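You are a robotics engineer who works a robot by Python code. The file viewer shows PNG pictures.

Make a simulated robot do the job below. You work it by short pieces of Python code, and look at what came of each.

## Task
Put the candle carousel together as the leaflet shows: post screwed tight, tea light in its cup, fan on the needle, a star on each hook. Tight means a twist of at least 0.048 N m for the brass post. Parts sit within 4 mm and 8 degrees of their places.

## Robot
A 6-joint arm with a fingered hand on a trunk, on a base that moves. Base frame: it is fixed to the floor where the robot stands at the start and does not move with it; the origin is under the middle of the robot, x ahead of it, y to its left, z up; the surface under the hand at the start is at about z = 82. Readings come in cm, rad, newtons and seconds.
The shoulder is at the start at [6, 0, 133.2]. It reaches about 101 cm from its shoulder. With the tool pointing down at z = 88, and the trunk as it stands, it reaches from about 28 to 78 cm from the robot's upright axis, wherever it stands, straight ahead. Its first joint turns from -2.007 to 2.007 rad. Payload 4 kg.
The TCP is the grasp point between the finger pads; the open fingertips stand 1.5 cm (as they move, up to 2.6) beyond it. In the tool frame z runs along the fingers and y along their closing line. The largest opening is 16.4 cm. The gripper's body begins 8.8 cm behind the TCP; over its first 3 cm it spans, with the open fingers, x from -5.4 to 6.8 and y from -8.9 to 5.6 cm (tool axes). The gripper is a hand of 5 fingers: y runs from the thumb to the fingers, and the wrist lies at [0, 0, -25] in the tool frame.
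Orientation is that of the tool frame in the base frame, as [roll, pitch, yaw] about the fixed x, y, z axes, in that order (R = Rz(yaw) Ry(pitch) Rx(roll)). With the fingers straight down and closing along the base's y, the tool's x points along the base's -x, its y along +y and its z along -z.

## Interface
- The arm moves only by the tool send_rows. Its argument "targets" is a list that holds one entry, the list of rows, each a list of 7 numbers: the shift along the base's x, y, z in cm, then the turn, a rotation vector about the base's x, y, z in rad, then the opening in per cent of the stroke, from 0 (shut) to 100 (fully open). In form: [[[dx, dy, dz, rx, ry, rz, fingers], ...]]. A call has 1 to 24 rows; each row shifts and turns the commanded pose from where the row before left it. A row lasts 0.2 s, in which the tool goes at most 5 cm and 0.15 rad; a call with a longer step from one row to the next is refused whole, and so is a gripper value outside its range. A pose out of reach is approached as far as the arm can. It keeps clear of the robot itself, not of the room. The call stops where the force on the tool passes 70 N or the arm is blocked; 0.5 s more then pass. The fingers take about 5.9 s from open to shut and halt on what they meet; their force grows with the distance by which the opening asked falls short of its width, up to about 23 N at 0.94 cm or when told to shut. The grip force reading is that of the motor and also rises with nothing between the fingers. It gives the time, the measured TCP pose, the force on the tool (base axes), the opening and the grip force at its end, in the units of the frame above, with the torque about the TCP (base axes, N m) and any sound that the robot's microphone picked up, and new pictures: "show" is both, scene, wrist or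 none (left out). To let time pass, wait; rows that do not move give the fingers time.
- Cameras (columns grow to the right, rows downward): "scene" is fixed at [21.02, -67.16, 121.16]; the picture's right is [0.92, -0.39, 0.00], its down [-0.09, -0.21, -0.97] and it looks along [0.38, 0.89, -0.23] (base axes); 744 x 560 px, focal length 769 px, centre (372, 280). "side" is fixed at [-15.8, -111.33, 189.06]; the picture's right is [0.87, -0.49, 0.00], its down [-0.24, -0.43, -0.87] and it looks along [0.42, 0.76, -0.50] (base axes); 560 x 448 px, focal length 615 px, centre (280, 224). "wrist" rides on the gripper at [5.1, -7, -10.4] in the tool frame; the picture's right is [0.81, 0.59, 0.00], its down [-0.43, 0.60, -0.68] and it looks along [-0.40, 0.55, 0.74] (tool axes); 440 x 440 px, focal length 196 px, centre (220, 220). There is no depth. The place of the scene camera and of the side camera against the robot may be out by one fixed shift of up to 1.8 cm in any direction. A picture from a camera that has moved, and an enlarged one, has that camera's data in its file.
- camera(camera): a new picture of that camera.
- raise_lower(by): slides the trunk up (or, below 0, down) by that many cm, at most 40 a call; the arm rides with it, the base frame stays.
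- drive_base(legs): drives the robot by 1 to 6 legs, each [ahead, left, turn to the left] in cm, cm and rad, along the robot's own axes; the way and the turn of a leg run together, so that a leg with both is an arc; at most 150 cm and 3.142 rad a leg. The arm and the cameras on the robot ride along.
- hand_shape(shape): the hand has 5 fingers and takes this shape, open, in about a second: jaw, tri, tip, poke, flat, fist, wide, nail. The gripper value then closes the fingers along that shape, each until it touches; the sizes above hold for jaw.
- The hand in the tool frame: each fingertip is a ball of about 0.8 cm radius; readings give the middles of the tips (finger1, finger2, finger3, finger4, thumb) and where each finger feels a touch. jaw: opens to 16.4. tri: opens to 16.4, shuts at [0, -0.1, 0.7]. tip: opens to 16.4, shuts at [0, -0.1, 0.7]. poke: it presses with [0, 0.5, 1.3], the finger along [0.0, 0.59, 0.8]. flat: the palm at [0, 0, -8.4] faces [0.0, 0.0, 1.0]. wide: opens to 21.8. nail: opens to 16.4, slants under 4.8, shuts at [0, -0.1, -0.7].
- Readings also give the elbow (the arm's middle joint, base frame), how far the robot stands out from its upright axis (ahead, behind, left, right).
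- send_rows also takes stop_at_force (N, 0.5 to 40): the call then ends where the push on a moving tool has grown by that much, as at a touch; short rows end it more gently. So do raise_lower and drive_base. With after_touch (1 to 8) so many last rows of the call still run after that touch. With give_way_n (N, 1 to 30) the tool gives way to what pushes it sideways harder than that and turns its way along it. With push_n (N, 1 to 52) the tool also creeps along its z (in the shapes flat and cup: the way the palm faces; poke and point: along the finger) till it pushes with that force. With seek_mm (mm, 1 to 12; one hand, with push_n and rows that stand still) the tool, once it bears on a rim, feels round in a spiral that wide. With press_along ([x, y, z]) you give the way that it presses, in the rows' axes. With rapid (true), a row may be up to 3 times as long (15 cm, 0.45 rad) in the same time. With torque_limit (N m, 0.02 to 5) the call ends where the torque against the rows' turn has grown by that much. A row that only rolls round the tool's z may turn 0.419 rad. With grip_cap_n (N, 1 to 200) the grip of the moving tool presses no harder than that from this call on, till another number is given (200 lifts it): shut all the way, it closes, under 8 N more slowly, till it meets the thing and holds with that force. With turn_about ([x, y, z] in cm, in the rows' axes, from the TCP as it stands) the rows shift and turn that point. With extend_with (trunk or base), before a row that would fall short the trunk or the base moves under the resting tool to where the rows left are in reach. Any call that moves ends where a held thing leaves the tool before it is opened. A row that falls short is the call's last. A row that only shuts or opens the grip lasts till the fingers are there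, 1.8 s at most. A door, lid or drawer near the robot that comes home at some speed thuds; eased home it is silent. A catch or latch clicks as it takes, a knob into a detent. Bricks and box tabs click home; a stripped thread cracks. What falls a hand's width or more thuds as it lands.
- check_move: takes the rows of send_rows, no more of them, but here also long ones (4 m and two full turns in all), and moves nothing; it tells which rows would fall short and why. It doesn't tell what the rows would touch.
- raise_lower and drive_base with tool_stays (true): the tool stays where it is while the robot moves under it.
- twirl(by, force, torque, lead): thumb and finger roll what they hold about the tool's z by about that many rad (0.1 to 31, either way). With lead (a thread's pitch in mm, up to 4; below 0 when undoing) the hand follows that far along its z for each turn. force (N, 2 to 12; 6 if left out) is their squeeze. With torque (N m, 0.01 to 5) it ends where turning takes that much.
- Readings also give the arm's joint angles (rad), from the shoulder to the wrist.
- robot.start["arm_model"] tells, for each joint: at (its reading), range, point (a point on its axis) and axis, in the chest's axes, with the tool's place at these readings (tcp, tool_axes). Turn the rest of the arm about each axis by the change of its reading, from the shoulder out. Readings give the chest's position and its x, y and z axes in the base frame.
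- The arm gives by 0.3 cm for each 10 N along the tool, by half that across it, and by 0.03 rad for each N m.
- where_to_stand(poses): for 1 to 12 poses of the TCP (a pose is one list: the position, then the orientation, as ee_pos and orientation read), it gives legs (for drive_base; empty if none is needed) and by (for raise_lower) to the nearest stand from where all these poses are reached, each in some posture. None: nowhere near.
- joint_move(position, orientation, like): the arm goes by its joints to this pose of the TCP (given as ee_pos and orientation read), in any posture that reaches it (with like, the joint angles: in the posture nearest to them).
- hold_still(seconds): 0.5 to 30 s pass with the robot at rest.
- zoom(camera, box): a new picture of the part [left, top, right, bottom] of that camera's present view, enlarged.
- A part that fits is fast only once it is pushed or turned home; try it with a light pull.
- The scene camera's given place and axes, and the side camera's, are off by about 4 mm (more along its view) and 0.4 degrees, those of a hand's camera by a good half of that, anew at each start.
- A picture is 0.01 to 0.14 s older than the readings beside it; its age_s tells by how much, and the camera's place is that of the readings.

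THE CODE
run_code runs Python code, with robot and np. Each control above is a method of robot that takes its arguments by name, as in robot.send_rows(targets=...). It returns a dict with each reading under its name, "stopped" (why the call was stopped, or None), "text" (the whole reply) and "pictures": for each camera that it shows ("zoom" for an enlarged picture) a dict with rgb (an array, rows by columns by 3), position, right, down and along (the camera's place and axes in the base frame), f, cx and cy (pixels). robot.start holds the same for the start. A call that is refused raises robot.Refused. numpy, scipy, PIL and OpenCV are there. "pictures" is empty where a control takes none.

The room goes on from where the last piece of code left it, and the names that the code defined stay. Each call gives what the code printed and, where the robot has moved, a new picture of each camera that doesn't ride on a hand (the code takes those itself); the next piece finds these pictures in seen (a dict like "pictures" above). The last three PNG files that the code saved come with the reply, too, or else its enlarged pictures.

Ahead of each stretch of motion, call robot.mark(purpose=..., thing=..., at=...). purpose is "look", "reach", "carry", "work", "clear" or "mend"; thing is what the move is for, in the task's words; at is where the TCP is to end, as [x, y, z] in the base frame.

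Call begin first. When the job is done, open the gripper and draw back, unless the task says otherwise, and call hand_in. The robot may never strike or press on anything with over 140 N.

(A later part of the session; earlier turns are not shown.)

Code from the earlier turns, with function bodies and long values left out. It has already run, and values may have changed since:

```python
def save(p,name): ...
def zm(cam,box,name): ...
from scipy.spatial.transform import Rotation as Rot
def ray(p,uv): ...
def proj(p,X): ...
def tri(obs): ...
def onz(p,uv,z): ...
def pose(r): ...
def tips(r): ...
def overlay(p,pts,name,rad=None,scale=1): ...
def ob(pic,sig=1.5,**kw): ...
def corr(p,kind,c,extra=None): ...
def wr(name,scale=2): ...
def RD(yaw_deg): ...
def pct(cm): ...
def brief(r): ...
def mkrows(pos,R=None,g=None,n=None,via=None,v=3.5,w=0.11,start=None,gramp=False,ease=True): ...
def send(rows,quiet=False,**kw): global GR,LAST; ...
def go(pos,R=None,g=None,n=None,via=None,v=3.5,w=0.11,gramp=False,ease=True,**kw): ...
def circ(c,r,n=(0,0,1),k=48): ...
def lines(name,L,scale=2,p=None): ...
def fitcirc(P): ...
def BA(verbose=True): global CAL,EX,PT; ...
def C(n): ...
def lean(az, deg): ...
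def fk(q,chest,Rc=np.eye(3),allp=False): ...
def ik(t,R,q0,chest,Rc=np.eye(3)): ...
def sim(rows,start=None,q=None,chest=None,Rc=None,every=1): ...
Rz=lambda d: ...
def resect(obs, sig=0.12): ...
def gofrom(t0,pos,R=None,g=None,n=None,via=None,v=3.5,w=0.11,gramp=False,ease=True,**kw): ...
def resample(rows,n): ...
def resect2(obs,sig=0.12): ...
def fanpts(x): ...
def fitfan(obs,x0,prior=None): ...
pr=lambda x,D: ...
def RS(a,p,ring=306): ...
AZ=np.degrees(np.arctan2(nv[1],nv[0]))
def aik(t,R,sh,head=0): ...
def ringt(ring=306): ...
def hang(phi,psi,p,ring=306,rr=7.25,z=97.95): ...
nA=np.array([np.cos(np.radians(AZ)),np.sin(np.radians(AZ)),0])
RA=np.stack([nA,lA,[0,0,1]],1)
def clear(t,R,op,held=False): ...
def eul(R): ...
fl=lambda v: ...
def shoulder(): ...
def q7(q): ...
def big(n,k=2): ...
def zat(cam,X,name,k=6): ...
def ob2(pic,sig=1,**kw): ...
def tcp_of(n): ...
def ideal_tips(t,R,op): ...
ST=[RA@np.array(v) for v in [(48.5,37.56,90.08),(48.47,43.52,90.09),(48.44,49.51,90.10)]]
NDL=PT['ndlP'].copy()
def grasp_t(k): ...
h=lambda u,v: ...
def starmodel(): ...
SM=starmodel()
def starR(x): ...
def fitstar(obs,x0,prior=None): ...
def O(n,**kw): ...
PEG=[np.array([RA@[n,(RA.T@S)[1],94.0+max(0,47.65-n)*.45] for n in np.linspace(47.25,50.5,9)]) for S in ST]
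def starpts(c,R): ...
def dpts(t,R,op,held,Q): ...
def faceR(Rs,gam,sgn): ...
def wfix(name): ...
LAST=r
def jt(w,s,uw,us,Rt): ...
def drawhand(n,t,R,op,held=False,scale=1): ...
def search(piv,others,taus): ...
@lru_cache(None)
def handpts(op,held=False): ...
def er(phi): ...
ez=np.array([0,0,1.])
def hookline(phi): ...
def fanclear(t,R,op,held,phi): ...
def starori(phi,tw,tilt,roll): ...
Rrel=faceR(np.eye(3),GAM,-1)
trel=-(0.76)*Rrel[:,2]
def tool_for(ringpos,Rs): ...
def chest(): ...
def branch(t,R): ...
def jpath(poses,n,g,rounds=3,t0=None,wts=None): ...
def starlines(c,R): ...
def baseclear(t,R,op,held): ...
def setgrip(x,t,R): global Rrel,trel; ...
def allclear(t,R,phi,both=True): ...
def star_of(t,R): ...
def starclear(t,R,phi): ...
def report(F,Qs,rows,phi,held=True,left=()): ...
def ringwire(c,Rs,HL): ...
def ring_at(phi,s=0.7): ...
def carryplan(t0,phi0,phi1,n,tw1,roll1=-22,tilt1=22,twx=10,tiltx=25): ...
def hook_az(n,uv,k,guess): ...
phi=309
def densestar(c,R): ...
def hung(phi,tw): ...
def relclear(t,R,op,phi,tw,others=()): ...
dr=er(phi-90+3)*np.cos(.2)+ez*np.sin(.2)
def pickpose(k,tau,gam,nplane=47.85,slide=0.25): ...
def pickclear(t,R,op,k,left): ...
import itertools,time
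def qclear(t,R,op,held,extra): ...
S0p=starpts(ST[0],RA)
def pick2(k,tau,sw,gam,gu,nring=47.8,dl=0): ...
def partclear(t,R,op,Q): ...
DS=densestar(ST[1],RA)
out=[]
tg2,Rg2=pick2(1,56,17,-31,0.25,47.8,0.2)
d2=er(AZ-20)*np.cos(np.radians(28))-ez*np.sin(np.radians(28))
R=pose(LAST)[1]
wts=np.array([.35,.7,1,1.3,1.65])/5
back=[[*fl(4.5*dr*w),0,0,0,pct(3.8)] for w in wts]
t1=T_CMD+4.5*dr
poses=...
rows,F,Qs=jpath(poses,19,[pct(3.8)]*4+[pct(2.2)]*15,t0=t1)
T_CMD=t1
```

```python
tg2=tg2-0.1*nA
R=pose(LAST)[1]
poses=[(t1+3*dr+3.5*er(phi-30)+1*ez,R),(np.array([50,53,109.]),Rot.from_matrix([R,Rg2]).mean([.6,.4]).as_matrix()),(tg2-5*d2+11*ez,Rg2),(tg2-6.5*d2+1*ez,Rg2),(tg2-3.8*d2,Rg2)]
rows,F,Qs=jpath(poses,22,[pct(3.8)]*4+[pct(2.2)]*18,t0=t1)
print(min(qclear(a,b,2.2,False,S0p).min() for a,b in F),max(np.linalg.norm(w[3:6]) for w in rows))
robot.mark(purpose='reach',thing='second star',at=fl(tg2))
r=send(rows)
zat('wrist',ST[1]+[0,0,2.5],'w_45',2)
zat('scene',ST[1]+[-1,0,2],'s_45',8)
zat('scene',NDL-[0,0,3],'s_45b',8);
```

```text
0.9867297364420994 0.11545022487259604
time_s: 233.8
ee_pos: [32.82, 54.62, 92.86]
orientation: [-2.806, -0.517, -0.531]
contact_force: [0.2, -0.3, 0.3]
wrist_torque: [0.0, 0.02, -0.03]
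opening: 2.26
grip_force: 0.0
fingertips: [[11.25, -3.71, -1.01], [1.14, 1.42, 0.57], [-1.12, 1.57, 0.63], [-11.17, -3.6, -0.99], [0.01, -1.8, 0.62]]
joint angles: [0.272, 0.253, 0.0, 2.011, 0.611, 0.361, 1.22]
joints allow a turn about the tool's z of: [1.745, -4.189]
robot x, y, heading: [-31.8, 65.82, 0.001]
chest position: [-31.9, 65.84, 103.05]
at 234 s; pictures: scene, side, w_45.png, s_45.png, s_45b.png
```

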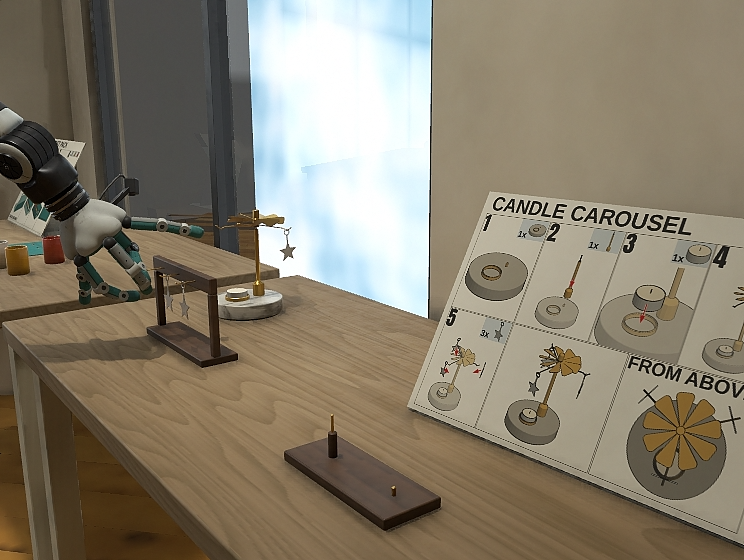

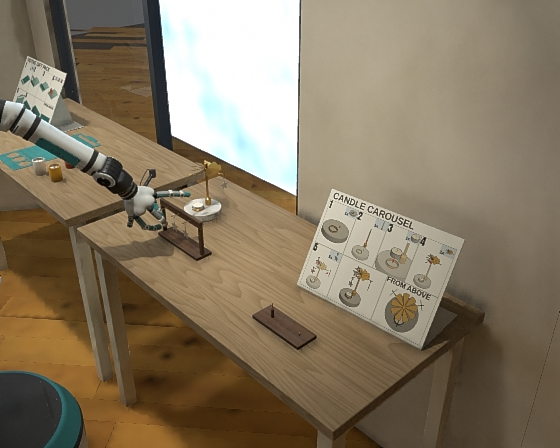

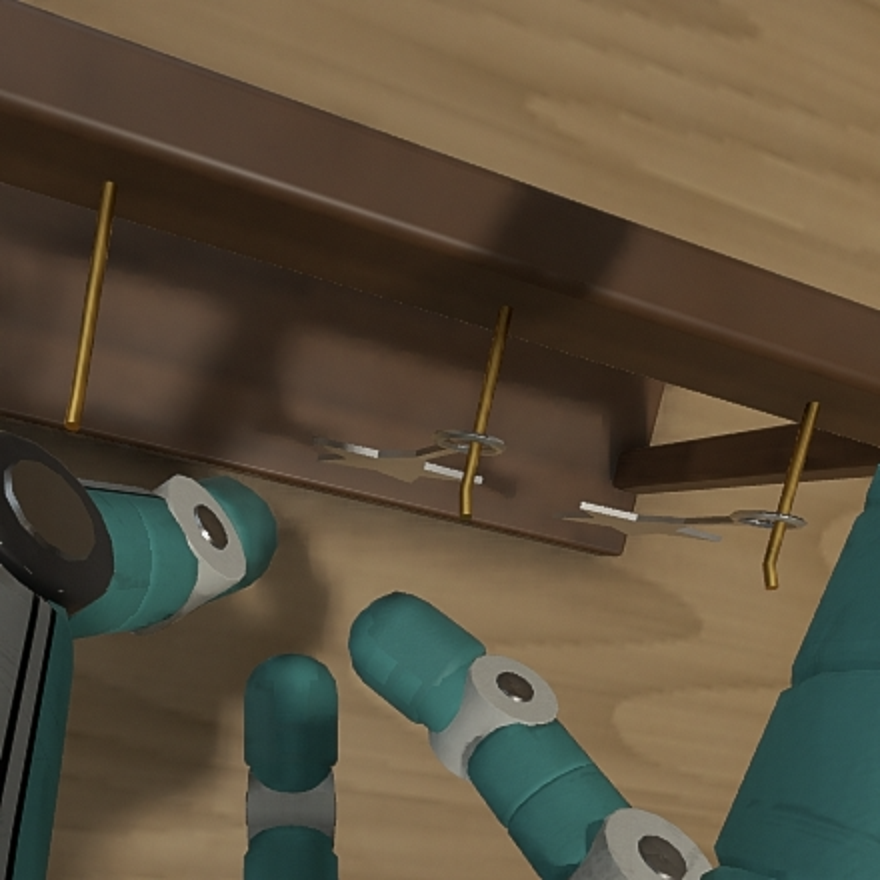

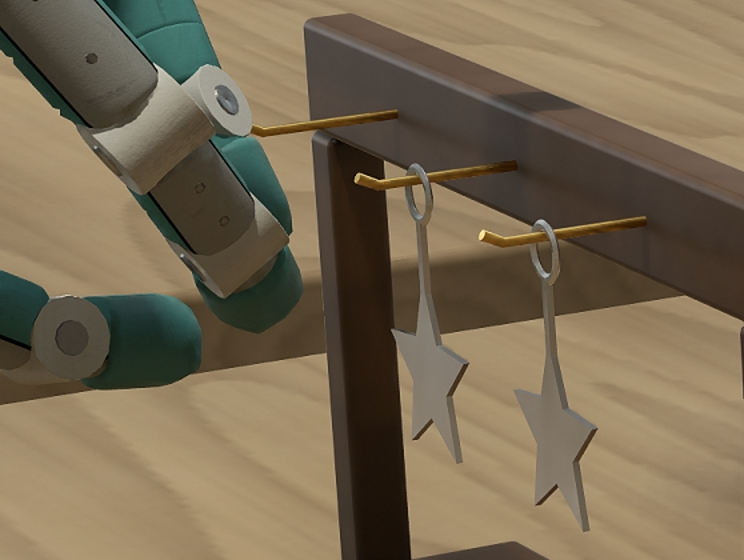

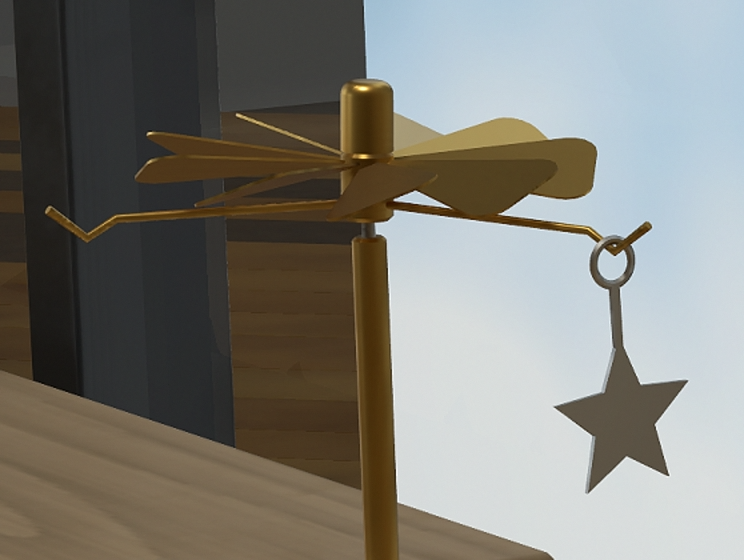

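```python
import inspect
tt=resect2([('w_45',PT['peg3'],h(73,427)),('w_45',PT['root3'],h(109,185)),('w_45',PT['peg2'],h(466,517)),('w_45',PT['root2'],h(505,310)),('w_45',PT['peg1'],h(771,587))])
print(tt,tg2-3.8*d2,pose(LAST)[0])
print(SM)
```

```text
resid [-0.009  0.027  0.025 -0.005 -0.022  0.01   0.013 -0.046 -0.01   0.001] shift [ 0.151  0.064  0.016  0.    -0.001  0.   ]
[33.124 54.675 92.995] [33.044 54.722 92.954] [32.82 54.62 92.86]
{'L': array([-0.075,  1.797,  0.584]), 'BL': array([-0.075,  1.111, -1.529]), 'BR': array([-0.075, -1.111, -1.529]), 'R': array([-0.075, -1.797,  0.584]), 'nUL': array([-0.075,  0.505,  0.696]), 'nL': array([-0.075,  0.818, -0.266]), 'nB': array([-0.075,  0.   , -0.86 ]), 'nR': array([-0.075, -0.818, -0.266]), 'nUR': array([-0.075, -0.505,  0.696]), 'ring': array([0.  , 0.  , 3.62]), 'c': array([0., 0., 0.]), 'Lm': array([-0.   ,  1.797,  0.584]), 'BLm': array([-0.   ,  1.111, -1.529]), 'BRm': array([-0.   , -1.111, -1.529]), 'Rm': array([-0.   , -1.797,  0.584]), 'nULm': array([-0.   ,  0.505,  0.696]), 'nLm': array([-0.   ,  0.818, -0.266]), 'nBm': array([-0.  ,  0.  , -0.86]), 'nRm': array([-0.   , -0.818, -0.266]), 'nURm': array([-0.   , -0.505,  0.696])}
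at 234 s; pictures: none, as the robot has not moved
```

```python
for s in np.linspace(3.8,0,9):
    t=tg2-s*d2
    print(round(s,2),np.round(clear(t,Rg2,2.2)[0],2),np.round(dpts(t,Rg2,2.2,False,np.vstack(PEG)),2),np.round(dpts(t,Rg2,2.2,False,starpts(ST[0],RA)),2),np.round(partclear(t,Rg2,2.2,densestar(ST[1],RA)),2) if 'densestar' in globals() else '')
```

```text
3.8 3.36 1.0 4.72 [2.42 3.81 2.62]
3.32 2.97 0.82 4.32 [2.02 3.41 2.17]
2.85 2.6 0.63 3.93 [1.64 3.01 1.74]
2.38 2.25 0.56 3.55 [1.26 2.59 1.32]
1.9 1.89 0.49 3.18 [0.87 2.19 0.93]
1.42 1.53 0.57 2.81 [0.5  1.81 0.59]
0.95 1.17 0.62 2.44 [0.1  1.4  0.33]
0.48 0.82 0.6 2.08 [-0.31  1.02  0.2 ]
0.0 0.47 0.61 1.73 [-0.69  0.66  0.26]
at 234 s; pictures: none, as the robot has not moved
```

```python
robot.mark(purpose='reach',thing='second star',at=fl(tg2))
gofrom(tt,tg2,Rg2,pct(2.2),n=8)
T_CMD=tg2.copy()
wfix('w_46');zat('scene',ST[1]+[0,0,1.5],'s_46');zat('side',ST[1]+[0,0,1.5],'d_46')
```

```text
time_s: 235.6
ee_pos: [36.15, 54.26, 91.13]
orientation: [-2.796, -0.511, -0.534]
contact_force: [0.2, -0.9, 0.8]
wrist_torque: [0.0, 0.02, 0.02]
opening: 2.26
grip_force: 0.1
fingertips: [[11.25, -3.71, -1.01], [1.14, 1.42, 0.57], [-1.12, 1.57, 0.63], [-11.17, -3.6, -0.99], [0.01, -1.8, 0.62]]
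joint angles: [0.264, 0.358, 0.0, 1.913, 0.63, 0.356, 1.21]
joints allow a turn about the tool's z of: [1.745, -4.189]
robot x, y, heading: [-31.8, 65.82, 0.001]
chest position: [-31.88, 65.83, 103.05]
at 236 s; pictures: scene, side, w_46.png, s_46.png, d_46.png
```

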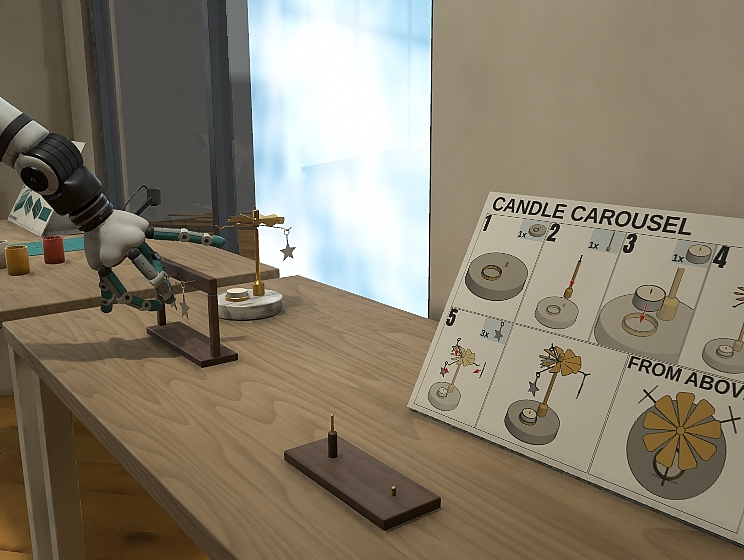

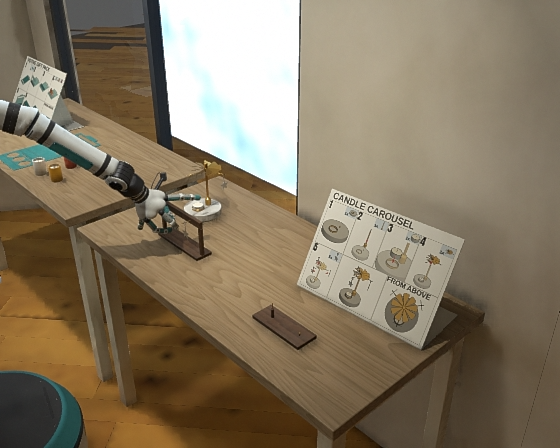

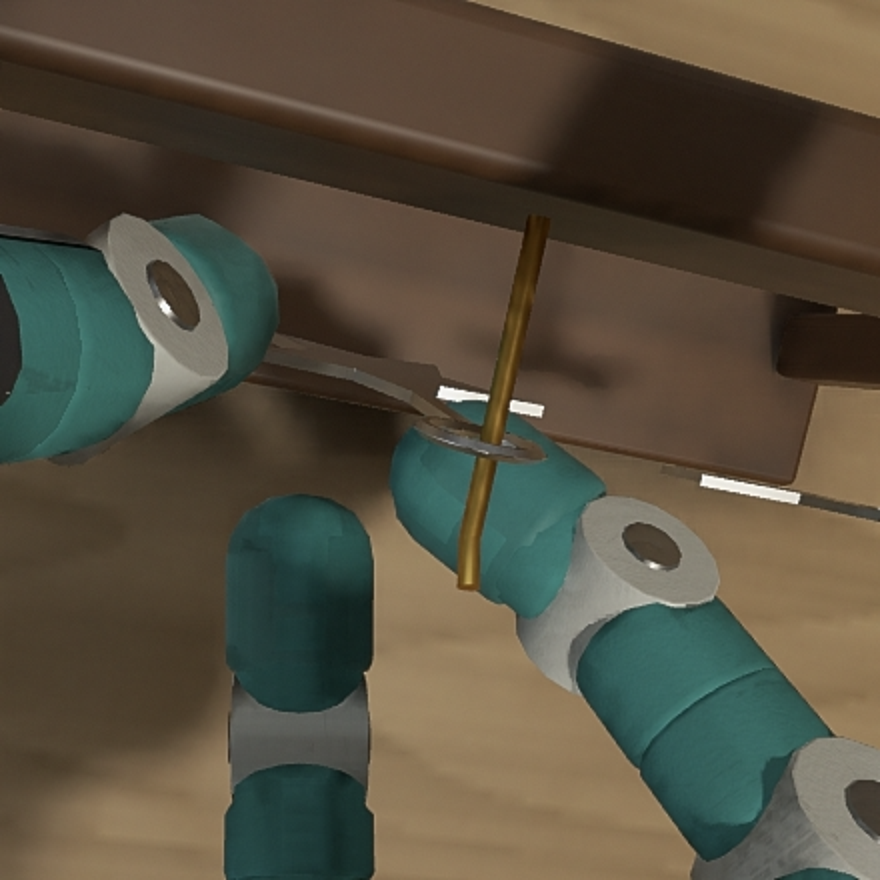

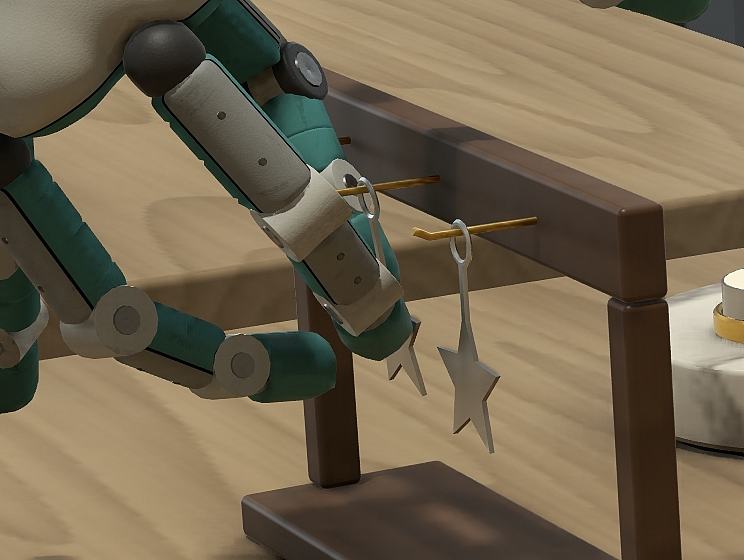

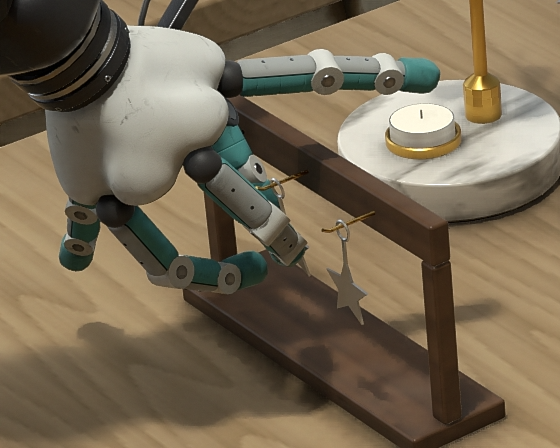

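```python
print(LAST['text'])
tt=resect2([('w_46',PT['peg2'],h(468,586)),('w_46',PT['root2'],h(538,217))]);print(tt,tg2)
zat('wrist',ST[1]+RA@[0.6,0.8,0.3],'w_46b',5)
zat('scene',ST[1]+[0,0,1.5],'s_46b',12)
t,R=pose(LAST)
for i,f in enumerate(LAST['fingertips']): print(i,RA.T@(tt+R@np.array(f)))
print(RA.T@C('w_46')['position'])
```

```text
time_s: 235.6
ee_pos: [36.15, 54.26, 91.13]
orientation: [-2.796, -0.511, -0.534]
contact_force: [0.2, -0.9, 0.8]
wrist_torque: [0.0, 0.02, 0.02]
opening: 2.26
grip_force: 0.1
shape: tip
fingertips: [[11.25, -3.71, -1.01], [1.14, 1.42, 0.57], [-1.12, 1.57, 0.63], [-11.17, -3.6, -0.99], [0.01, -1.8, 0.62]]
joint angles: [0.264, 0.358, 0.0, 1.913, 0.63, 0.356, 1.21]
elbow: [-10.58, 61.46, 134.65]
joints allow a turn about the tool's z of: [1.745, -4.189]
trunk travel left (down, up): [-56.0, 43.0]
robot x, y, heading: [-31.8, 65.82, 0.001]
stands out: [78.2, 31.4, 30.8, 30.8]
chest position: [-31.88, 65.83, 103.05]
chest axes: [[1.0, -0.0005, -0.0015], [0.0005, 1.0, -0.0004], [0.0015, 0.0004, 1.0]]
resid [-0.014  0.011 -0.001 -0.008] shift [-0.076  0.11  -0.02   0.     0.    -0.   ]
[36.254 54.299 91.312] [36.377 54.34  91.17 ]
0 [56.362 40.56  98.739]
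1 [48.173 42.511 90.982]
2 [46.71  43.759 89.783]
3 [42.26  54.07  87.725]
4 [49.217 45.741 91.34 ]
[ 48.772  47.755 104.043]
at 236 s; pictures: w_46b.png, s_46b.png
```

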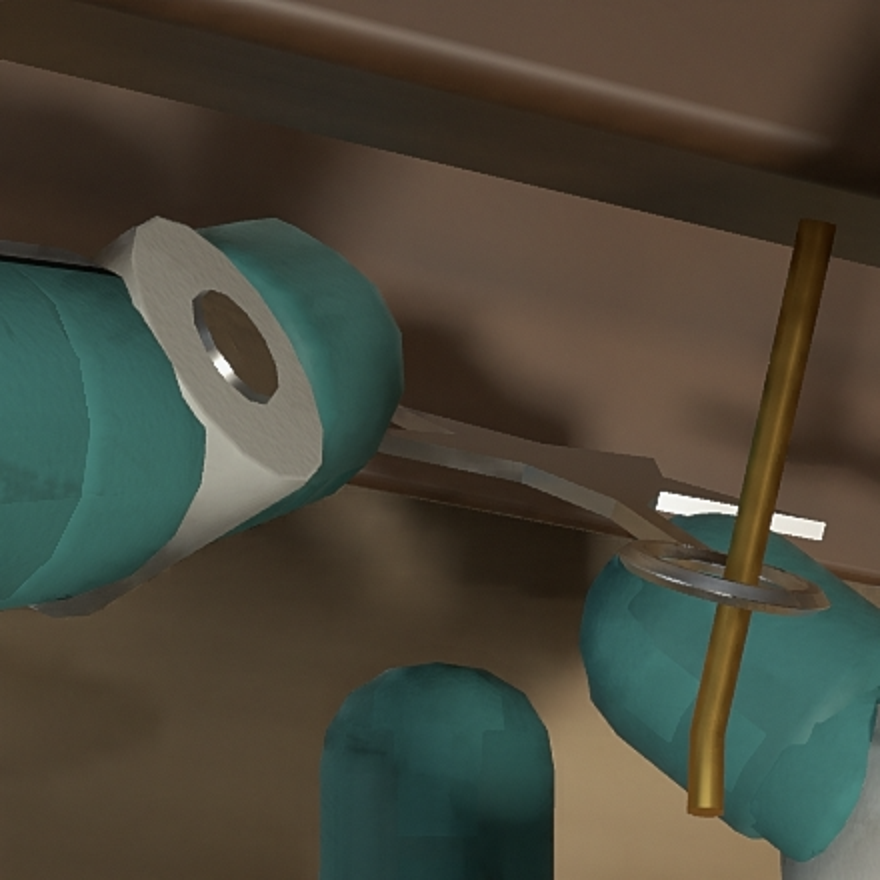

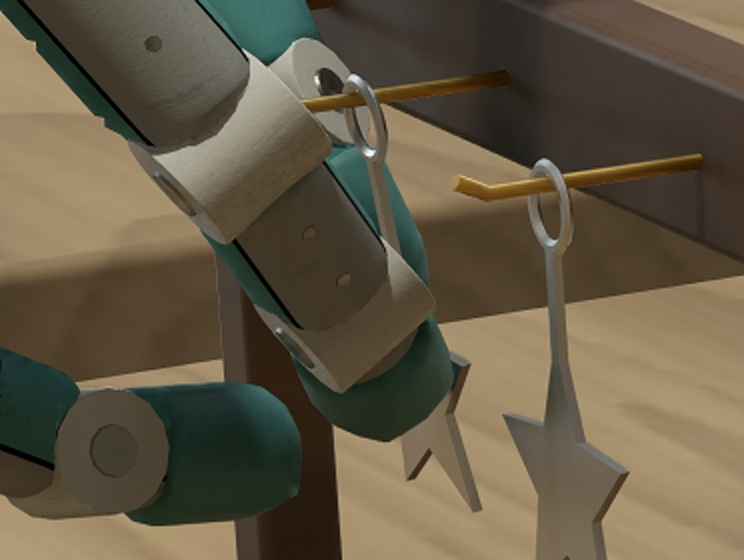

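```python
t0=(tt+tg2)/2
def about_thumb(t,R,th,sh,op=2.2):
    tip=t+R@[0,-(op/2+.8),.66];a=R@np.array([0,-3.1,-4.56]);a/=np.linalg.norm(a);Q=Rot.from_rotvec(-th*a).as_matrix()
    return tip+Q@(t-tip)+RA@np.array(sh),Q@R
def tips(t,R,op):
    H=handpts(op,False);return [np.round(RA.T@(t+R@H[i,:3]),2) for i in (0,18,36)]
for th,sh in [(0,[0,0,0]),(.15,[0,-.2,0]),(.2,[0,-.3,-.1]),(.2,[0.1,-.4,-.2]),(.22,[0.1,-.5,-.2]),(.18,[0.15,-.4,-.3])]:
    t,R=about_thumb(t0,Rg2,th,sh)
    print(th,sh,np.round(clear(t,R,2.2),2),[round(dpts(t,R,2.2,False,p),2) for p in PEG],round(dpts(t,R,2.2,False,starpts(ST[0],RA)),2),*tips(t,R,2.2),np.round(partclear(t,R,2.2,densestar(ST[1],RA)),2),branch(t,R))
```

```text
0 [0, 0, 0] [ 0.52 15.69 13.19  4.8 ] [np.float64(1.75), np.float64(1.79), np.float64(0.65)] 1.78 [48.21 42.43 90.8 ] [46.81 43.78 89.7 ] [49.35 45.83 91.26] [-0.63  0.74  0.24] [0.259 0.365 0.    1.901 0.608 0.354 1.235]
0.15 [0, -0.2, 0] [ 0.51 17.46 14.97  4.53] [np.float64(2.55), np.float64(2.08), np.float64(0.84)] 1.94 [47.84 42.41 90.61] [46.71 43.95 89.45] [49.35 45.63 91.26] [-0.26  0.83  0.17] [0.247 0.343 0.    1.971 0.8   0.233 1.175]
0.2 [0, -0.3, -0.1] [ 0.53 18.06 15.48  4.37] [np.float64(2.84), np.float64(2.22), np.float64(0.85)] 1.98 [47.72 42.38 90.45] [46.69 43.98 89.27] [49.35 45.53 91.16] [-0.11  0.84  0.1 ] [0.242 0.339 0.    1.993 0.909 0.193 1.11 ]
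0.2 [0.1, -0.4, -0.2] [ 0.44 18.01 15.44  4.27] [np.float64(2.72), np.float64(2.17), np.float64(0.88)] 1.83 [47.82 42.28 90.35] [46.79 43.88 89.17] [49.45 45.43 91.06] [-0.24  0.72  0.13] [0.243 0.344 0.    1.989 0.914 0.193 1.105]
0.22 [0.1, -0.5, -0.2] [ 0.44 18.05 15.47  4.25] [np.float64(2.79), np.float64(2.08), np.float64(0.96)] 1.8 [47.77 42.21 90.32] [46.78 43.83 89.14] [49.45 45.33 91.06] [-0.21  0.72  0.12] [0.242 0.343 0.    1.996 0.966 0.179 1.07 ]
0.18 [0.15, -0.4, -0.3] [ 0.41 17.83 15.33  4.2 ] [np.float64(2.56), np.float64(2.22), np.float64(0.82)] 1.72 [47.92 42.25 90.27] [46.84 43.83 89.1 ] [49.5  45.43 90.96] [-0.34  0.66  0.14] [0.246 0.349 0.    1.979 0.875 0.208 1.126]
at 236 s; pictures: none, as the robot has not moved
```

```python
def rows_from(F,gs):
    gs=np.broadcast_to(gs,len(F)-1)
    return [[*fl(b[0]-a[0]),*fl(Rot.from_matrix(b[1]@a[1].T).as_rotvec()),float(g)] for a,b,g in zip(F[:-1],F[1:],gs)]
F=[about_thumb(t0,Rg2,.19*u,[.1*u,-.35*u**2,-.08*u**2]) for u in (0,.2,.55,.85,1)]
robot.mark(purpose='reach',thing='second star',at=fl(F[-1][0]))
send(rows_from(F,pct(2.2)));T_CMD,R_CMD=F[-1]
wfix('w_47');zat('scene',ST[1]+[0,0,1.5],'s_47',10)
```

```text
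time_s: 236.7
ee_pos: [35.93, 53.93, 90.89]
orientation: [-2.688, -0.547, -0.75]
contact_force: [-0.8, 0.3, -0.5]
wrist_torque: [0.0, -0.03, -0.02]
opening: 2.26
grip_force: 0.1
fingertips: [[11.25, -3.71, -1.01], [1.14, 1.42, 0.57], [-1.12, 1.57, 0.63], [-11.17, -3.6, -0.99], [0.01, -1.8, 0.62]]
joint angles: [0.251, 0.335, 0.0, 1.997, 0.909, 0.208, 1.1]
joints allow a turn about the tool's z of: [1.92, -4.014]
robot x, y, heading: [-31.8, 65.82, 0.001]
chest position: [-31.9, 65.83, 103.05]
at 237 s; pictures: scene, side, w_47.png, s_47.png
```

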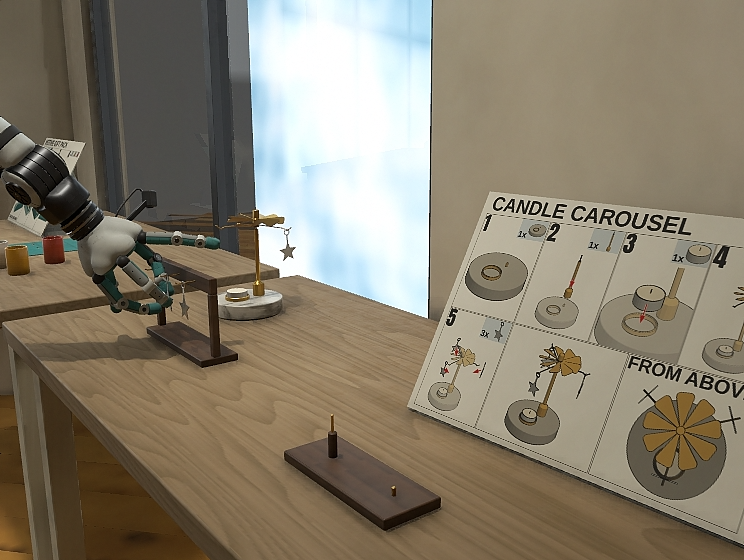

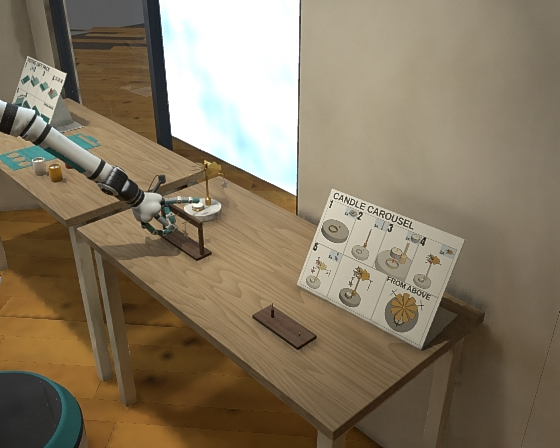

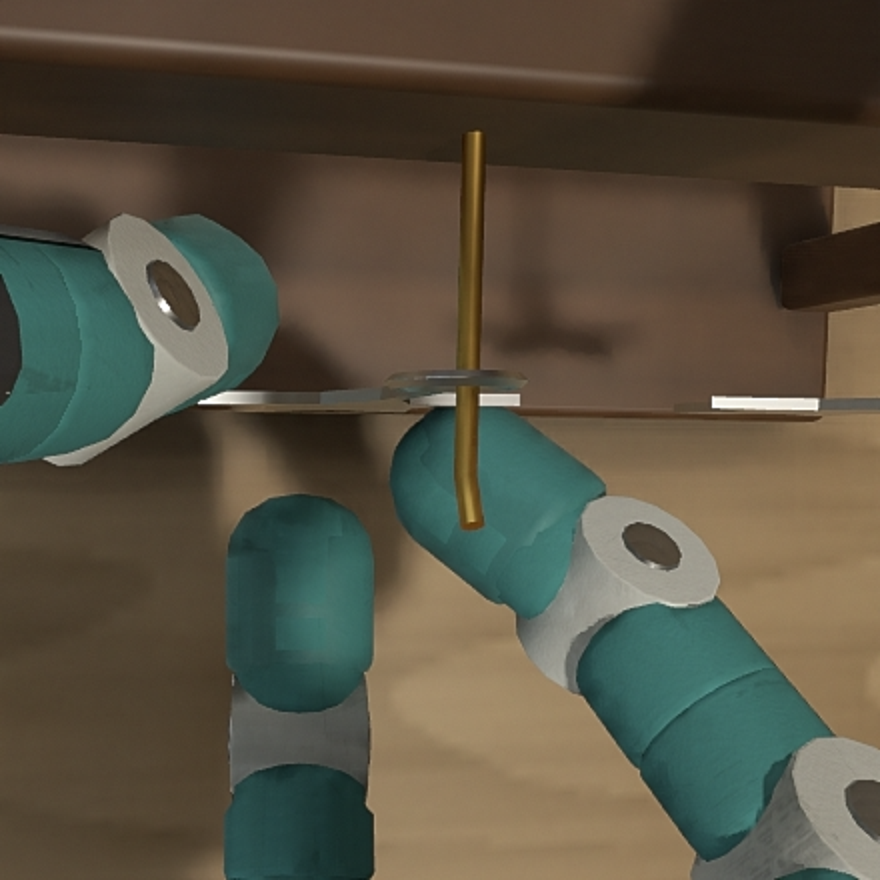

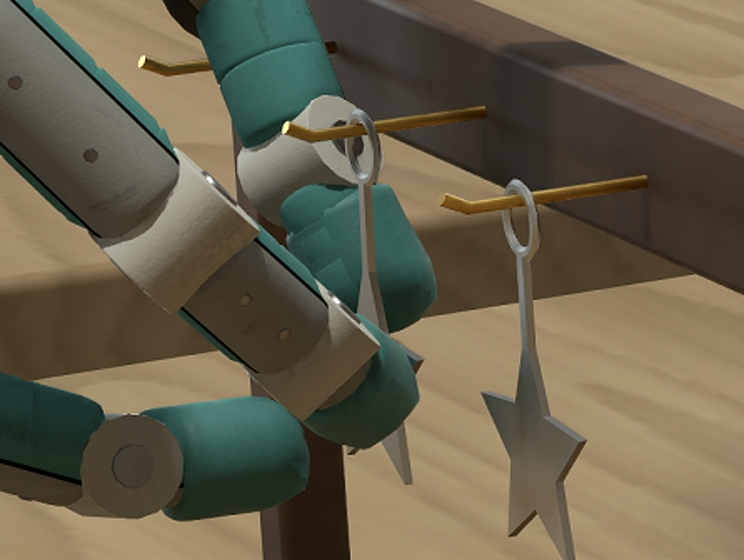

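```python
F=[about_thumb(t0,Rg2,.19*u,[.1*v,-.35*v,-.08*v]) for u,v in ((1,1),(1,1),(.9,1),(.7,.9),(.5,.8),(.45,.75))]
robot.mark(purpose='reach',thing='second star',at=fl(F[-1][0]))
send(rows_from(F,pct(1.0)));T_CMD,R_CMD=F[-1]
wfix('w_48');zat('scene',ST[1]+[0,0,1.5],'s_48',10)
```

```text
time_s: 238.9
ee_pos: [35.99, 54.15, 90.95]
orientation: [-2.742, -0.536, -0.635]
contact_force: [1.6, 0.0, -0.1]
wrist_torque: [0.0, -0.01, 0.02]
opening: 1.1
grip_force: 4.1
fingertips: [[9.97, -3.26, -0.03], [0.66, 0.86, 0.51], [-0.68, 0.8, 0.45], [-9.79, -3.26, 0.06], [-0.07, -0.87, 0.4]]
joint angles: [0.262, 0.349, 0.0, 1.955, 0.759, 0.281, 1.157]
joints allow a turn about the tool's z of: [1.745, -4.189]
robot x, y, heading: [-31.8, 65.82, 0.001]
chest position: [-31.89, 65.83, 103.05]
at 239 s; pictures: scene, side, w_48.png, s_48.png
```

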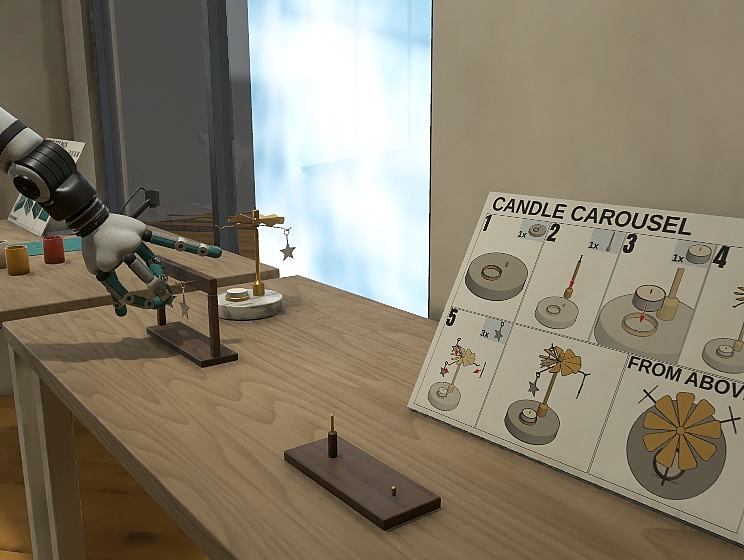

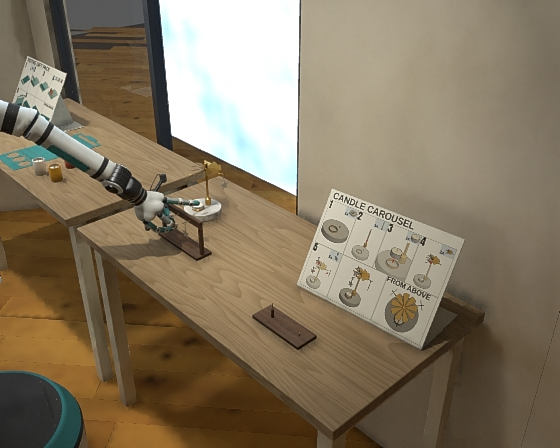

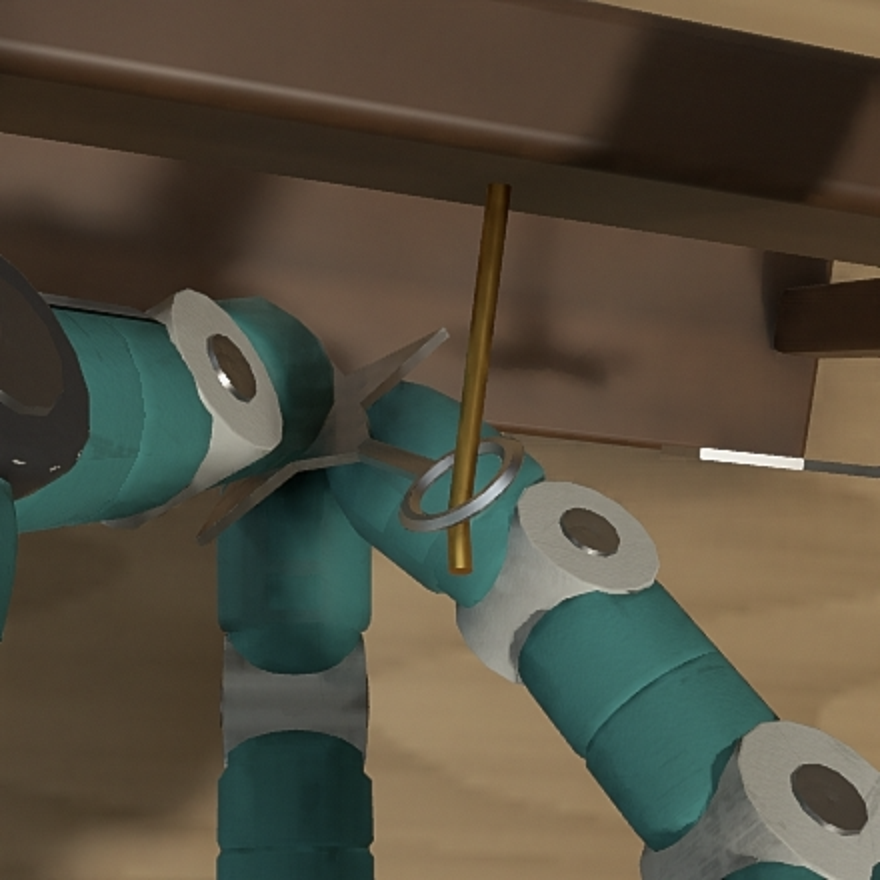

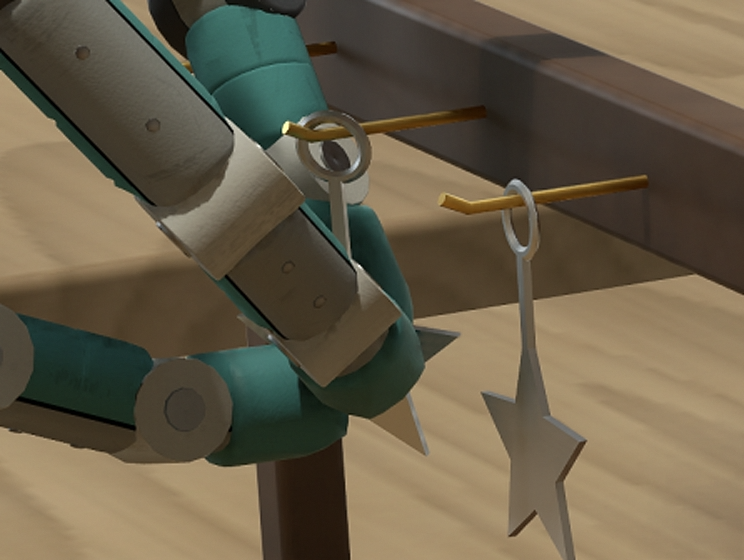

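```python
send([[0,0,0,0,0,0,0]],grip_cap_n=5);print([l for l in LAST['text'].split('\n') if 'touch' in l])
wfix('w_49');zat('scene',ST[1]+[0,0,1.5],'s_49',10);zat('side',ST[1]+[0,0,1.5],'d_49',12)
```

```text
time_s: 239.6
ee_pos: [35.98, 54.15, 90.95]
orientation: [-2.742, -0.536, -0.636]
contact_force: [0.4, -0.6, -0.8]
mean force: [0.02, -0.03, -0.05]
wrist_torque: [-0.01, 0.03, 0.0]
opening: 0.55
grip_force: 0.0
fingertips: [[10.76, -3.5, -0.51], [0.71, 0.81, 0.75], [-0.72, 0.87, 0.75], [-10.67, -3.51, -0.59], [-0.01, -1.15, 0.61]]
joint angles: [0.262, 0.349, 0.0, 1.955, 0.759, 0.281, 1.157]
joints allow a turn about the tool's z of: [1.745, -4.189]
robot x, y, heading: [-31.8, 65.82, 0.001]
chest position: [-31.89, 65.83, 103.05]
[]
at 240 s; pictures: scene, side, w_49.png, s_49.png, d_49.png
```

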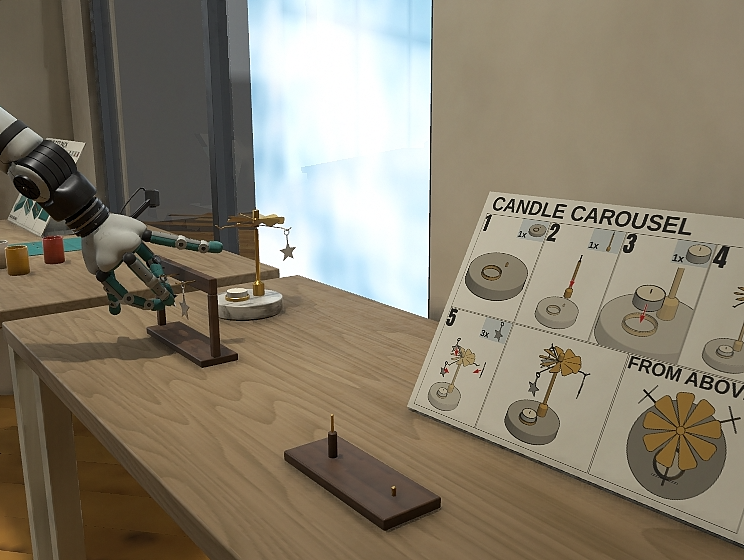

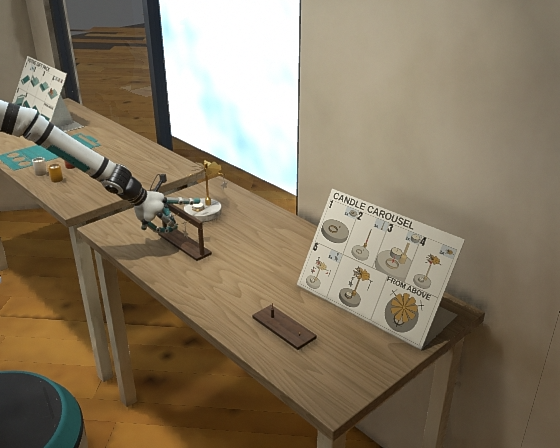

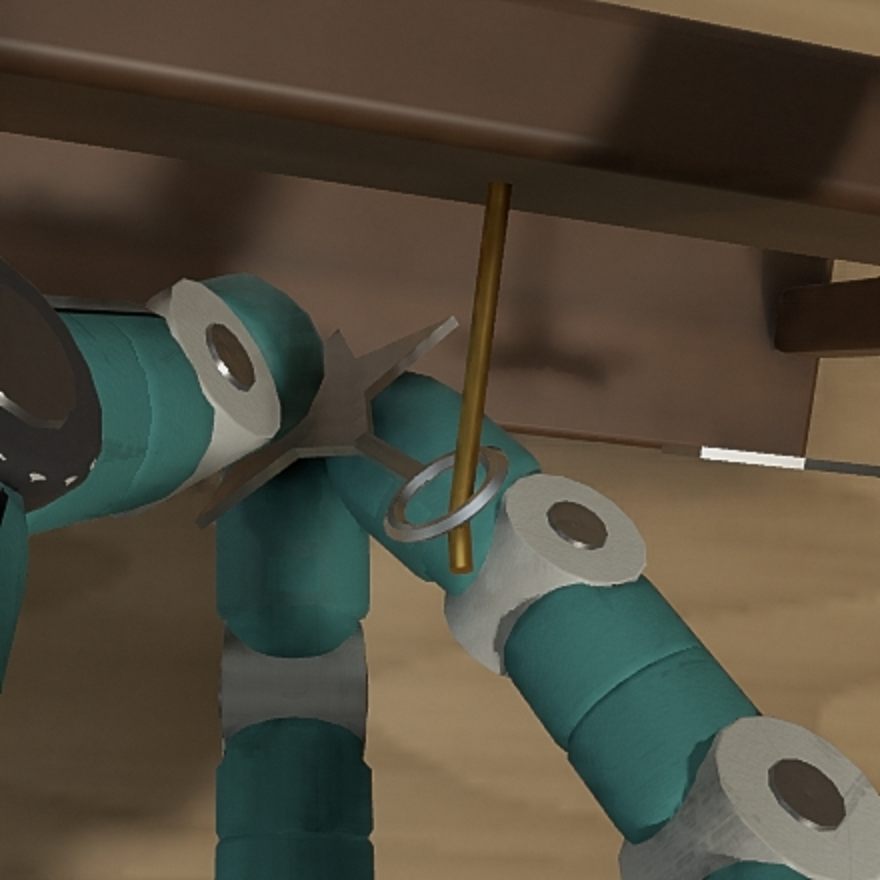

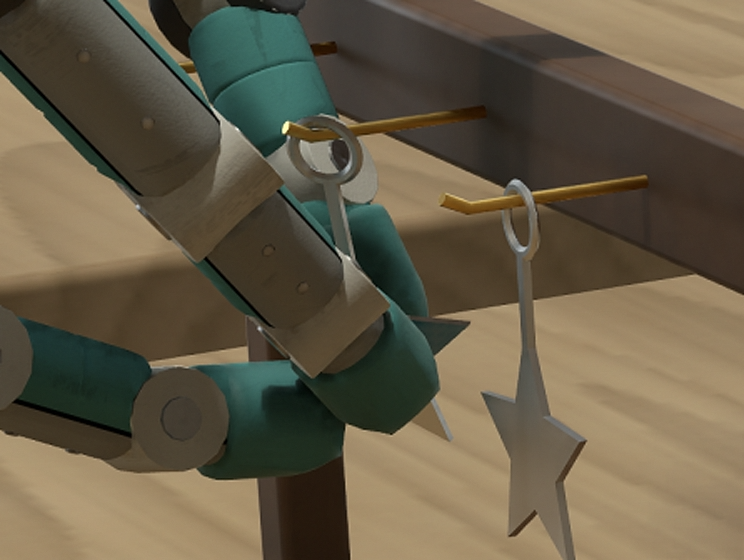

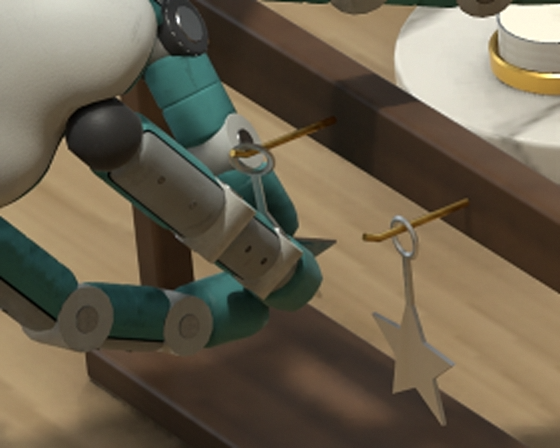

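```python
send([[0,0,0,0,0,0,0]]*2,grip_cap_n=5);print([l for l in LAST['text'].split('\n') if 'touch' in l])
wfix('w_50');zat('scene',ST[1]+[0,0,1.5],'s_50',10);zat('side',ST[1]+[0,0,1.5],'d_50',12)
```

```text
time_s: 240.9
ee_pos: [35.98, 54.16, 90.96]
orientation: [-2.742, -0.536, -0.636]
contact_force: [0.3, 0.1, 1.4]
mean force: [-0.04, 0.19, 0.13]
wrist_torque: [0.02, 0.0, 0.02]
opening: 0.0
grip_force: 4.8
fingertips: [[10.71, -3.54, -0.5], [0.5, 0.32, 0.99], [-0.61, 0.58, 0.72], [-10.76, -3.42, -0.45], [-0.02, -1.07, 0.73]]
touch: [-, [0.25, -0.04, 0.94], -, -, [0.09, -0.43, 0.68]]
joint angles: [0.262, 0.349, 0.0, 1.955, 0.759, 0.279, 1.157]
joints allow a turn about the tool's z of: [1.745, -4.189]
robot x, y, heading: [-31.8, 65.82, 0.001]
chest position: [-31.89, 65.84, 103.06]
['touch: [-, [0.25, -0.04, 0.94], -, -, [0.09, -0.43, 0.68]]']
at 241 s; pictures: scene, side, w_50.png, s_50.png, d_50.png
```

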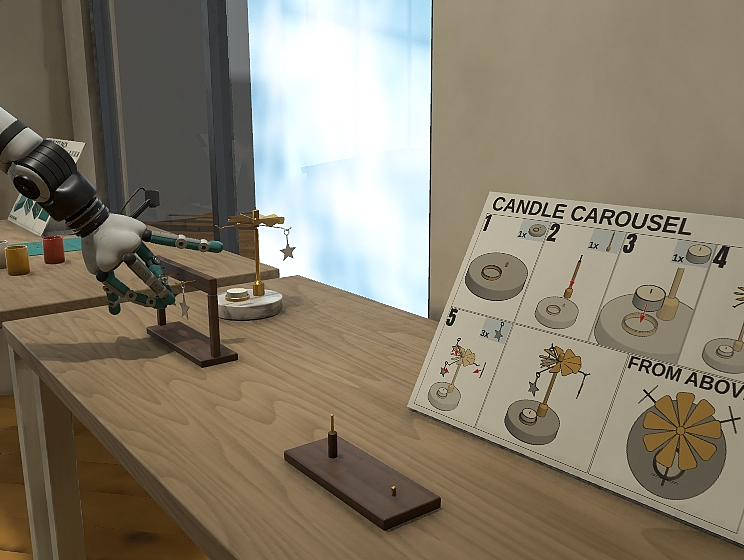

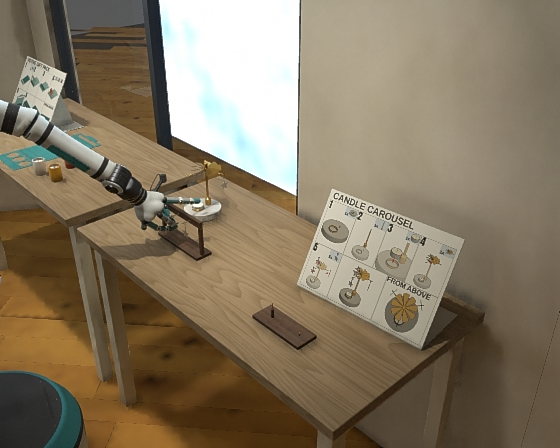

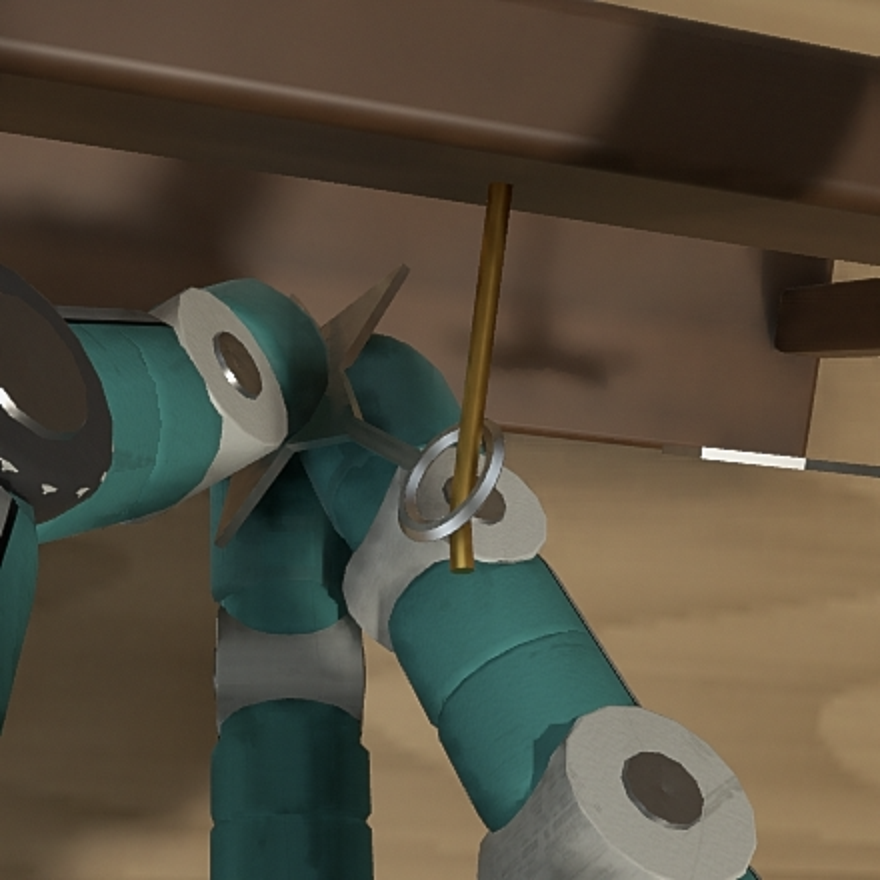

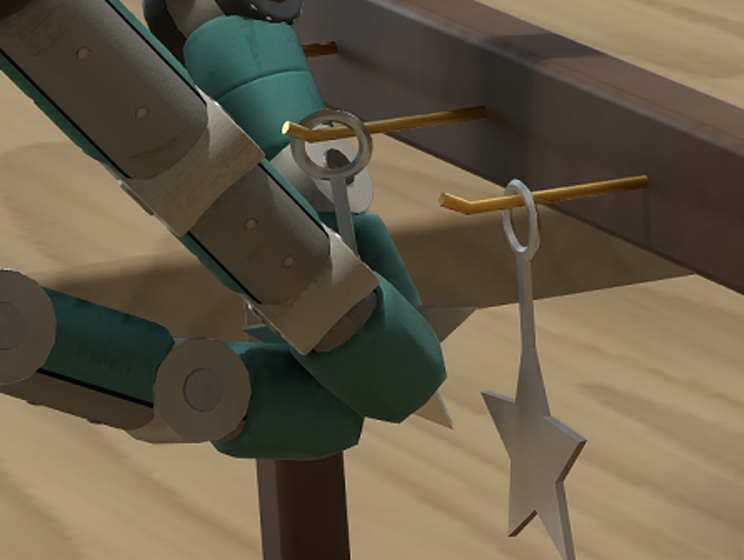

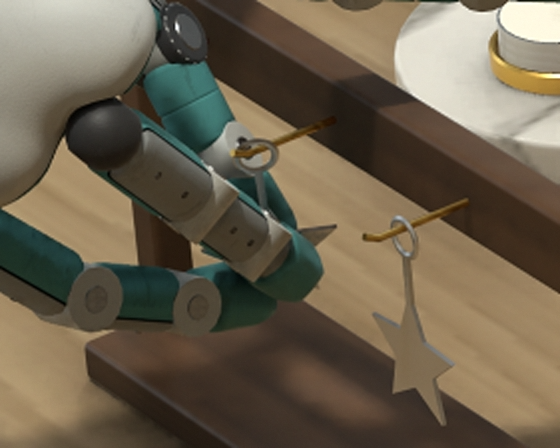

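```python
tt=resect2([('w_50',PT['peg2'],h(462,570)),('w_50',PT['root2'],h(501,184))]);print(tt,T_CMD)
x0=np.r_[T_CMD+R_CMD@[0,0,.8],AZ+60,-20,0]
xg=fitstar(O('w_50',ring=(452,482),Rm=(406,266),Lm=(220,544),nULm=(294,447),nURm=(343,371))+O('s_50',ring=(332,144),Rm=(480,306),BRm=(453,428),Lm=(244,329))+O('d_50',ring=(257,154),Rm=(336,225)),x0)
t,R=pose(LAST);Rs=starR(xg)
print('ring',RA.T@(xg[:3]+Rs@SM['ring']),'normal in rack',RA.T@Rs[:,0],'in tool',R.T@Rs[:,0])
for f in [LAST['fingertips'][i] for i in (1,2,4)]: print(Rs.T@(tt+R@np.array(f)-xg[:3]))
lines('w_50',starlines(xg[:3],Rs));lines('s_50',starlines(xg[:3],Rs),1)
print([RA.T@p for p in PEG[1]]); print('prev grip',Rrel,trel)
```

```text
resid [-0.008  0.01  -0.006 -0.007] shift [-0.067  0.115 -0.024  0.     0.    -0.   ]
[36.357 54.091 91.016] [36.33  54.16  91.097]
star [ 36.966  54.344  90.313  77.09  -13.635  -3.694] max resid 0.036
ring [48.012 43.589 93.824] normal in rack [0.432 0.871 0.236] in tool [-0.213 -0.977 -0.023]
[-0.648 -0.392  0.202]
[-0.659  0.716 -0.177]
[ 0.826 -0.092  0.281]
[array([47.25, 43.52, 94.18]), array([47.656, 43.52 , 94.   ]), array([48.062, 43.52 , 94.   ]), array([48.469, 43.52 , 94.   ]), array([48.875, 43.52 , 94.   ]), array([49.281, 43.52 , 94.   ]), array([49.688, 43.52 , 94.   ]), array([50.094, 43.52 , 94.   ]), array([50.5 , 43.52, 94.  ])]
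prev grip [[-0.082 -0.994 -0.07 ]
 [-0.791  0.108 -0.602]
 [ 0.606  0.006 -0.795]] [0.047 0.568 0.632]
at 241 s; pictures: w_50_o.png, s_50_o.png
```

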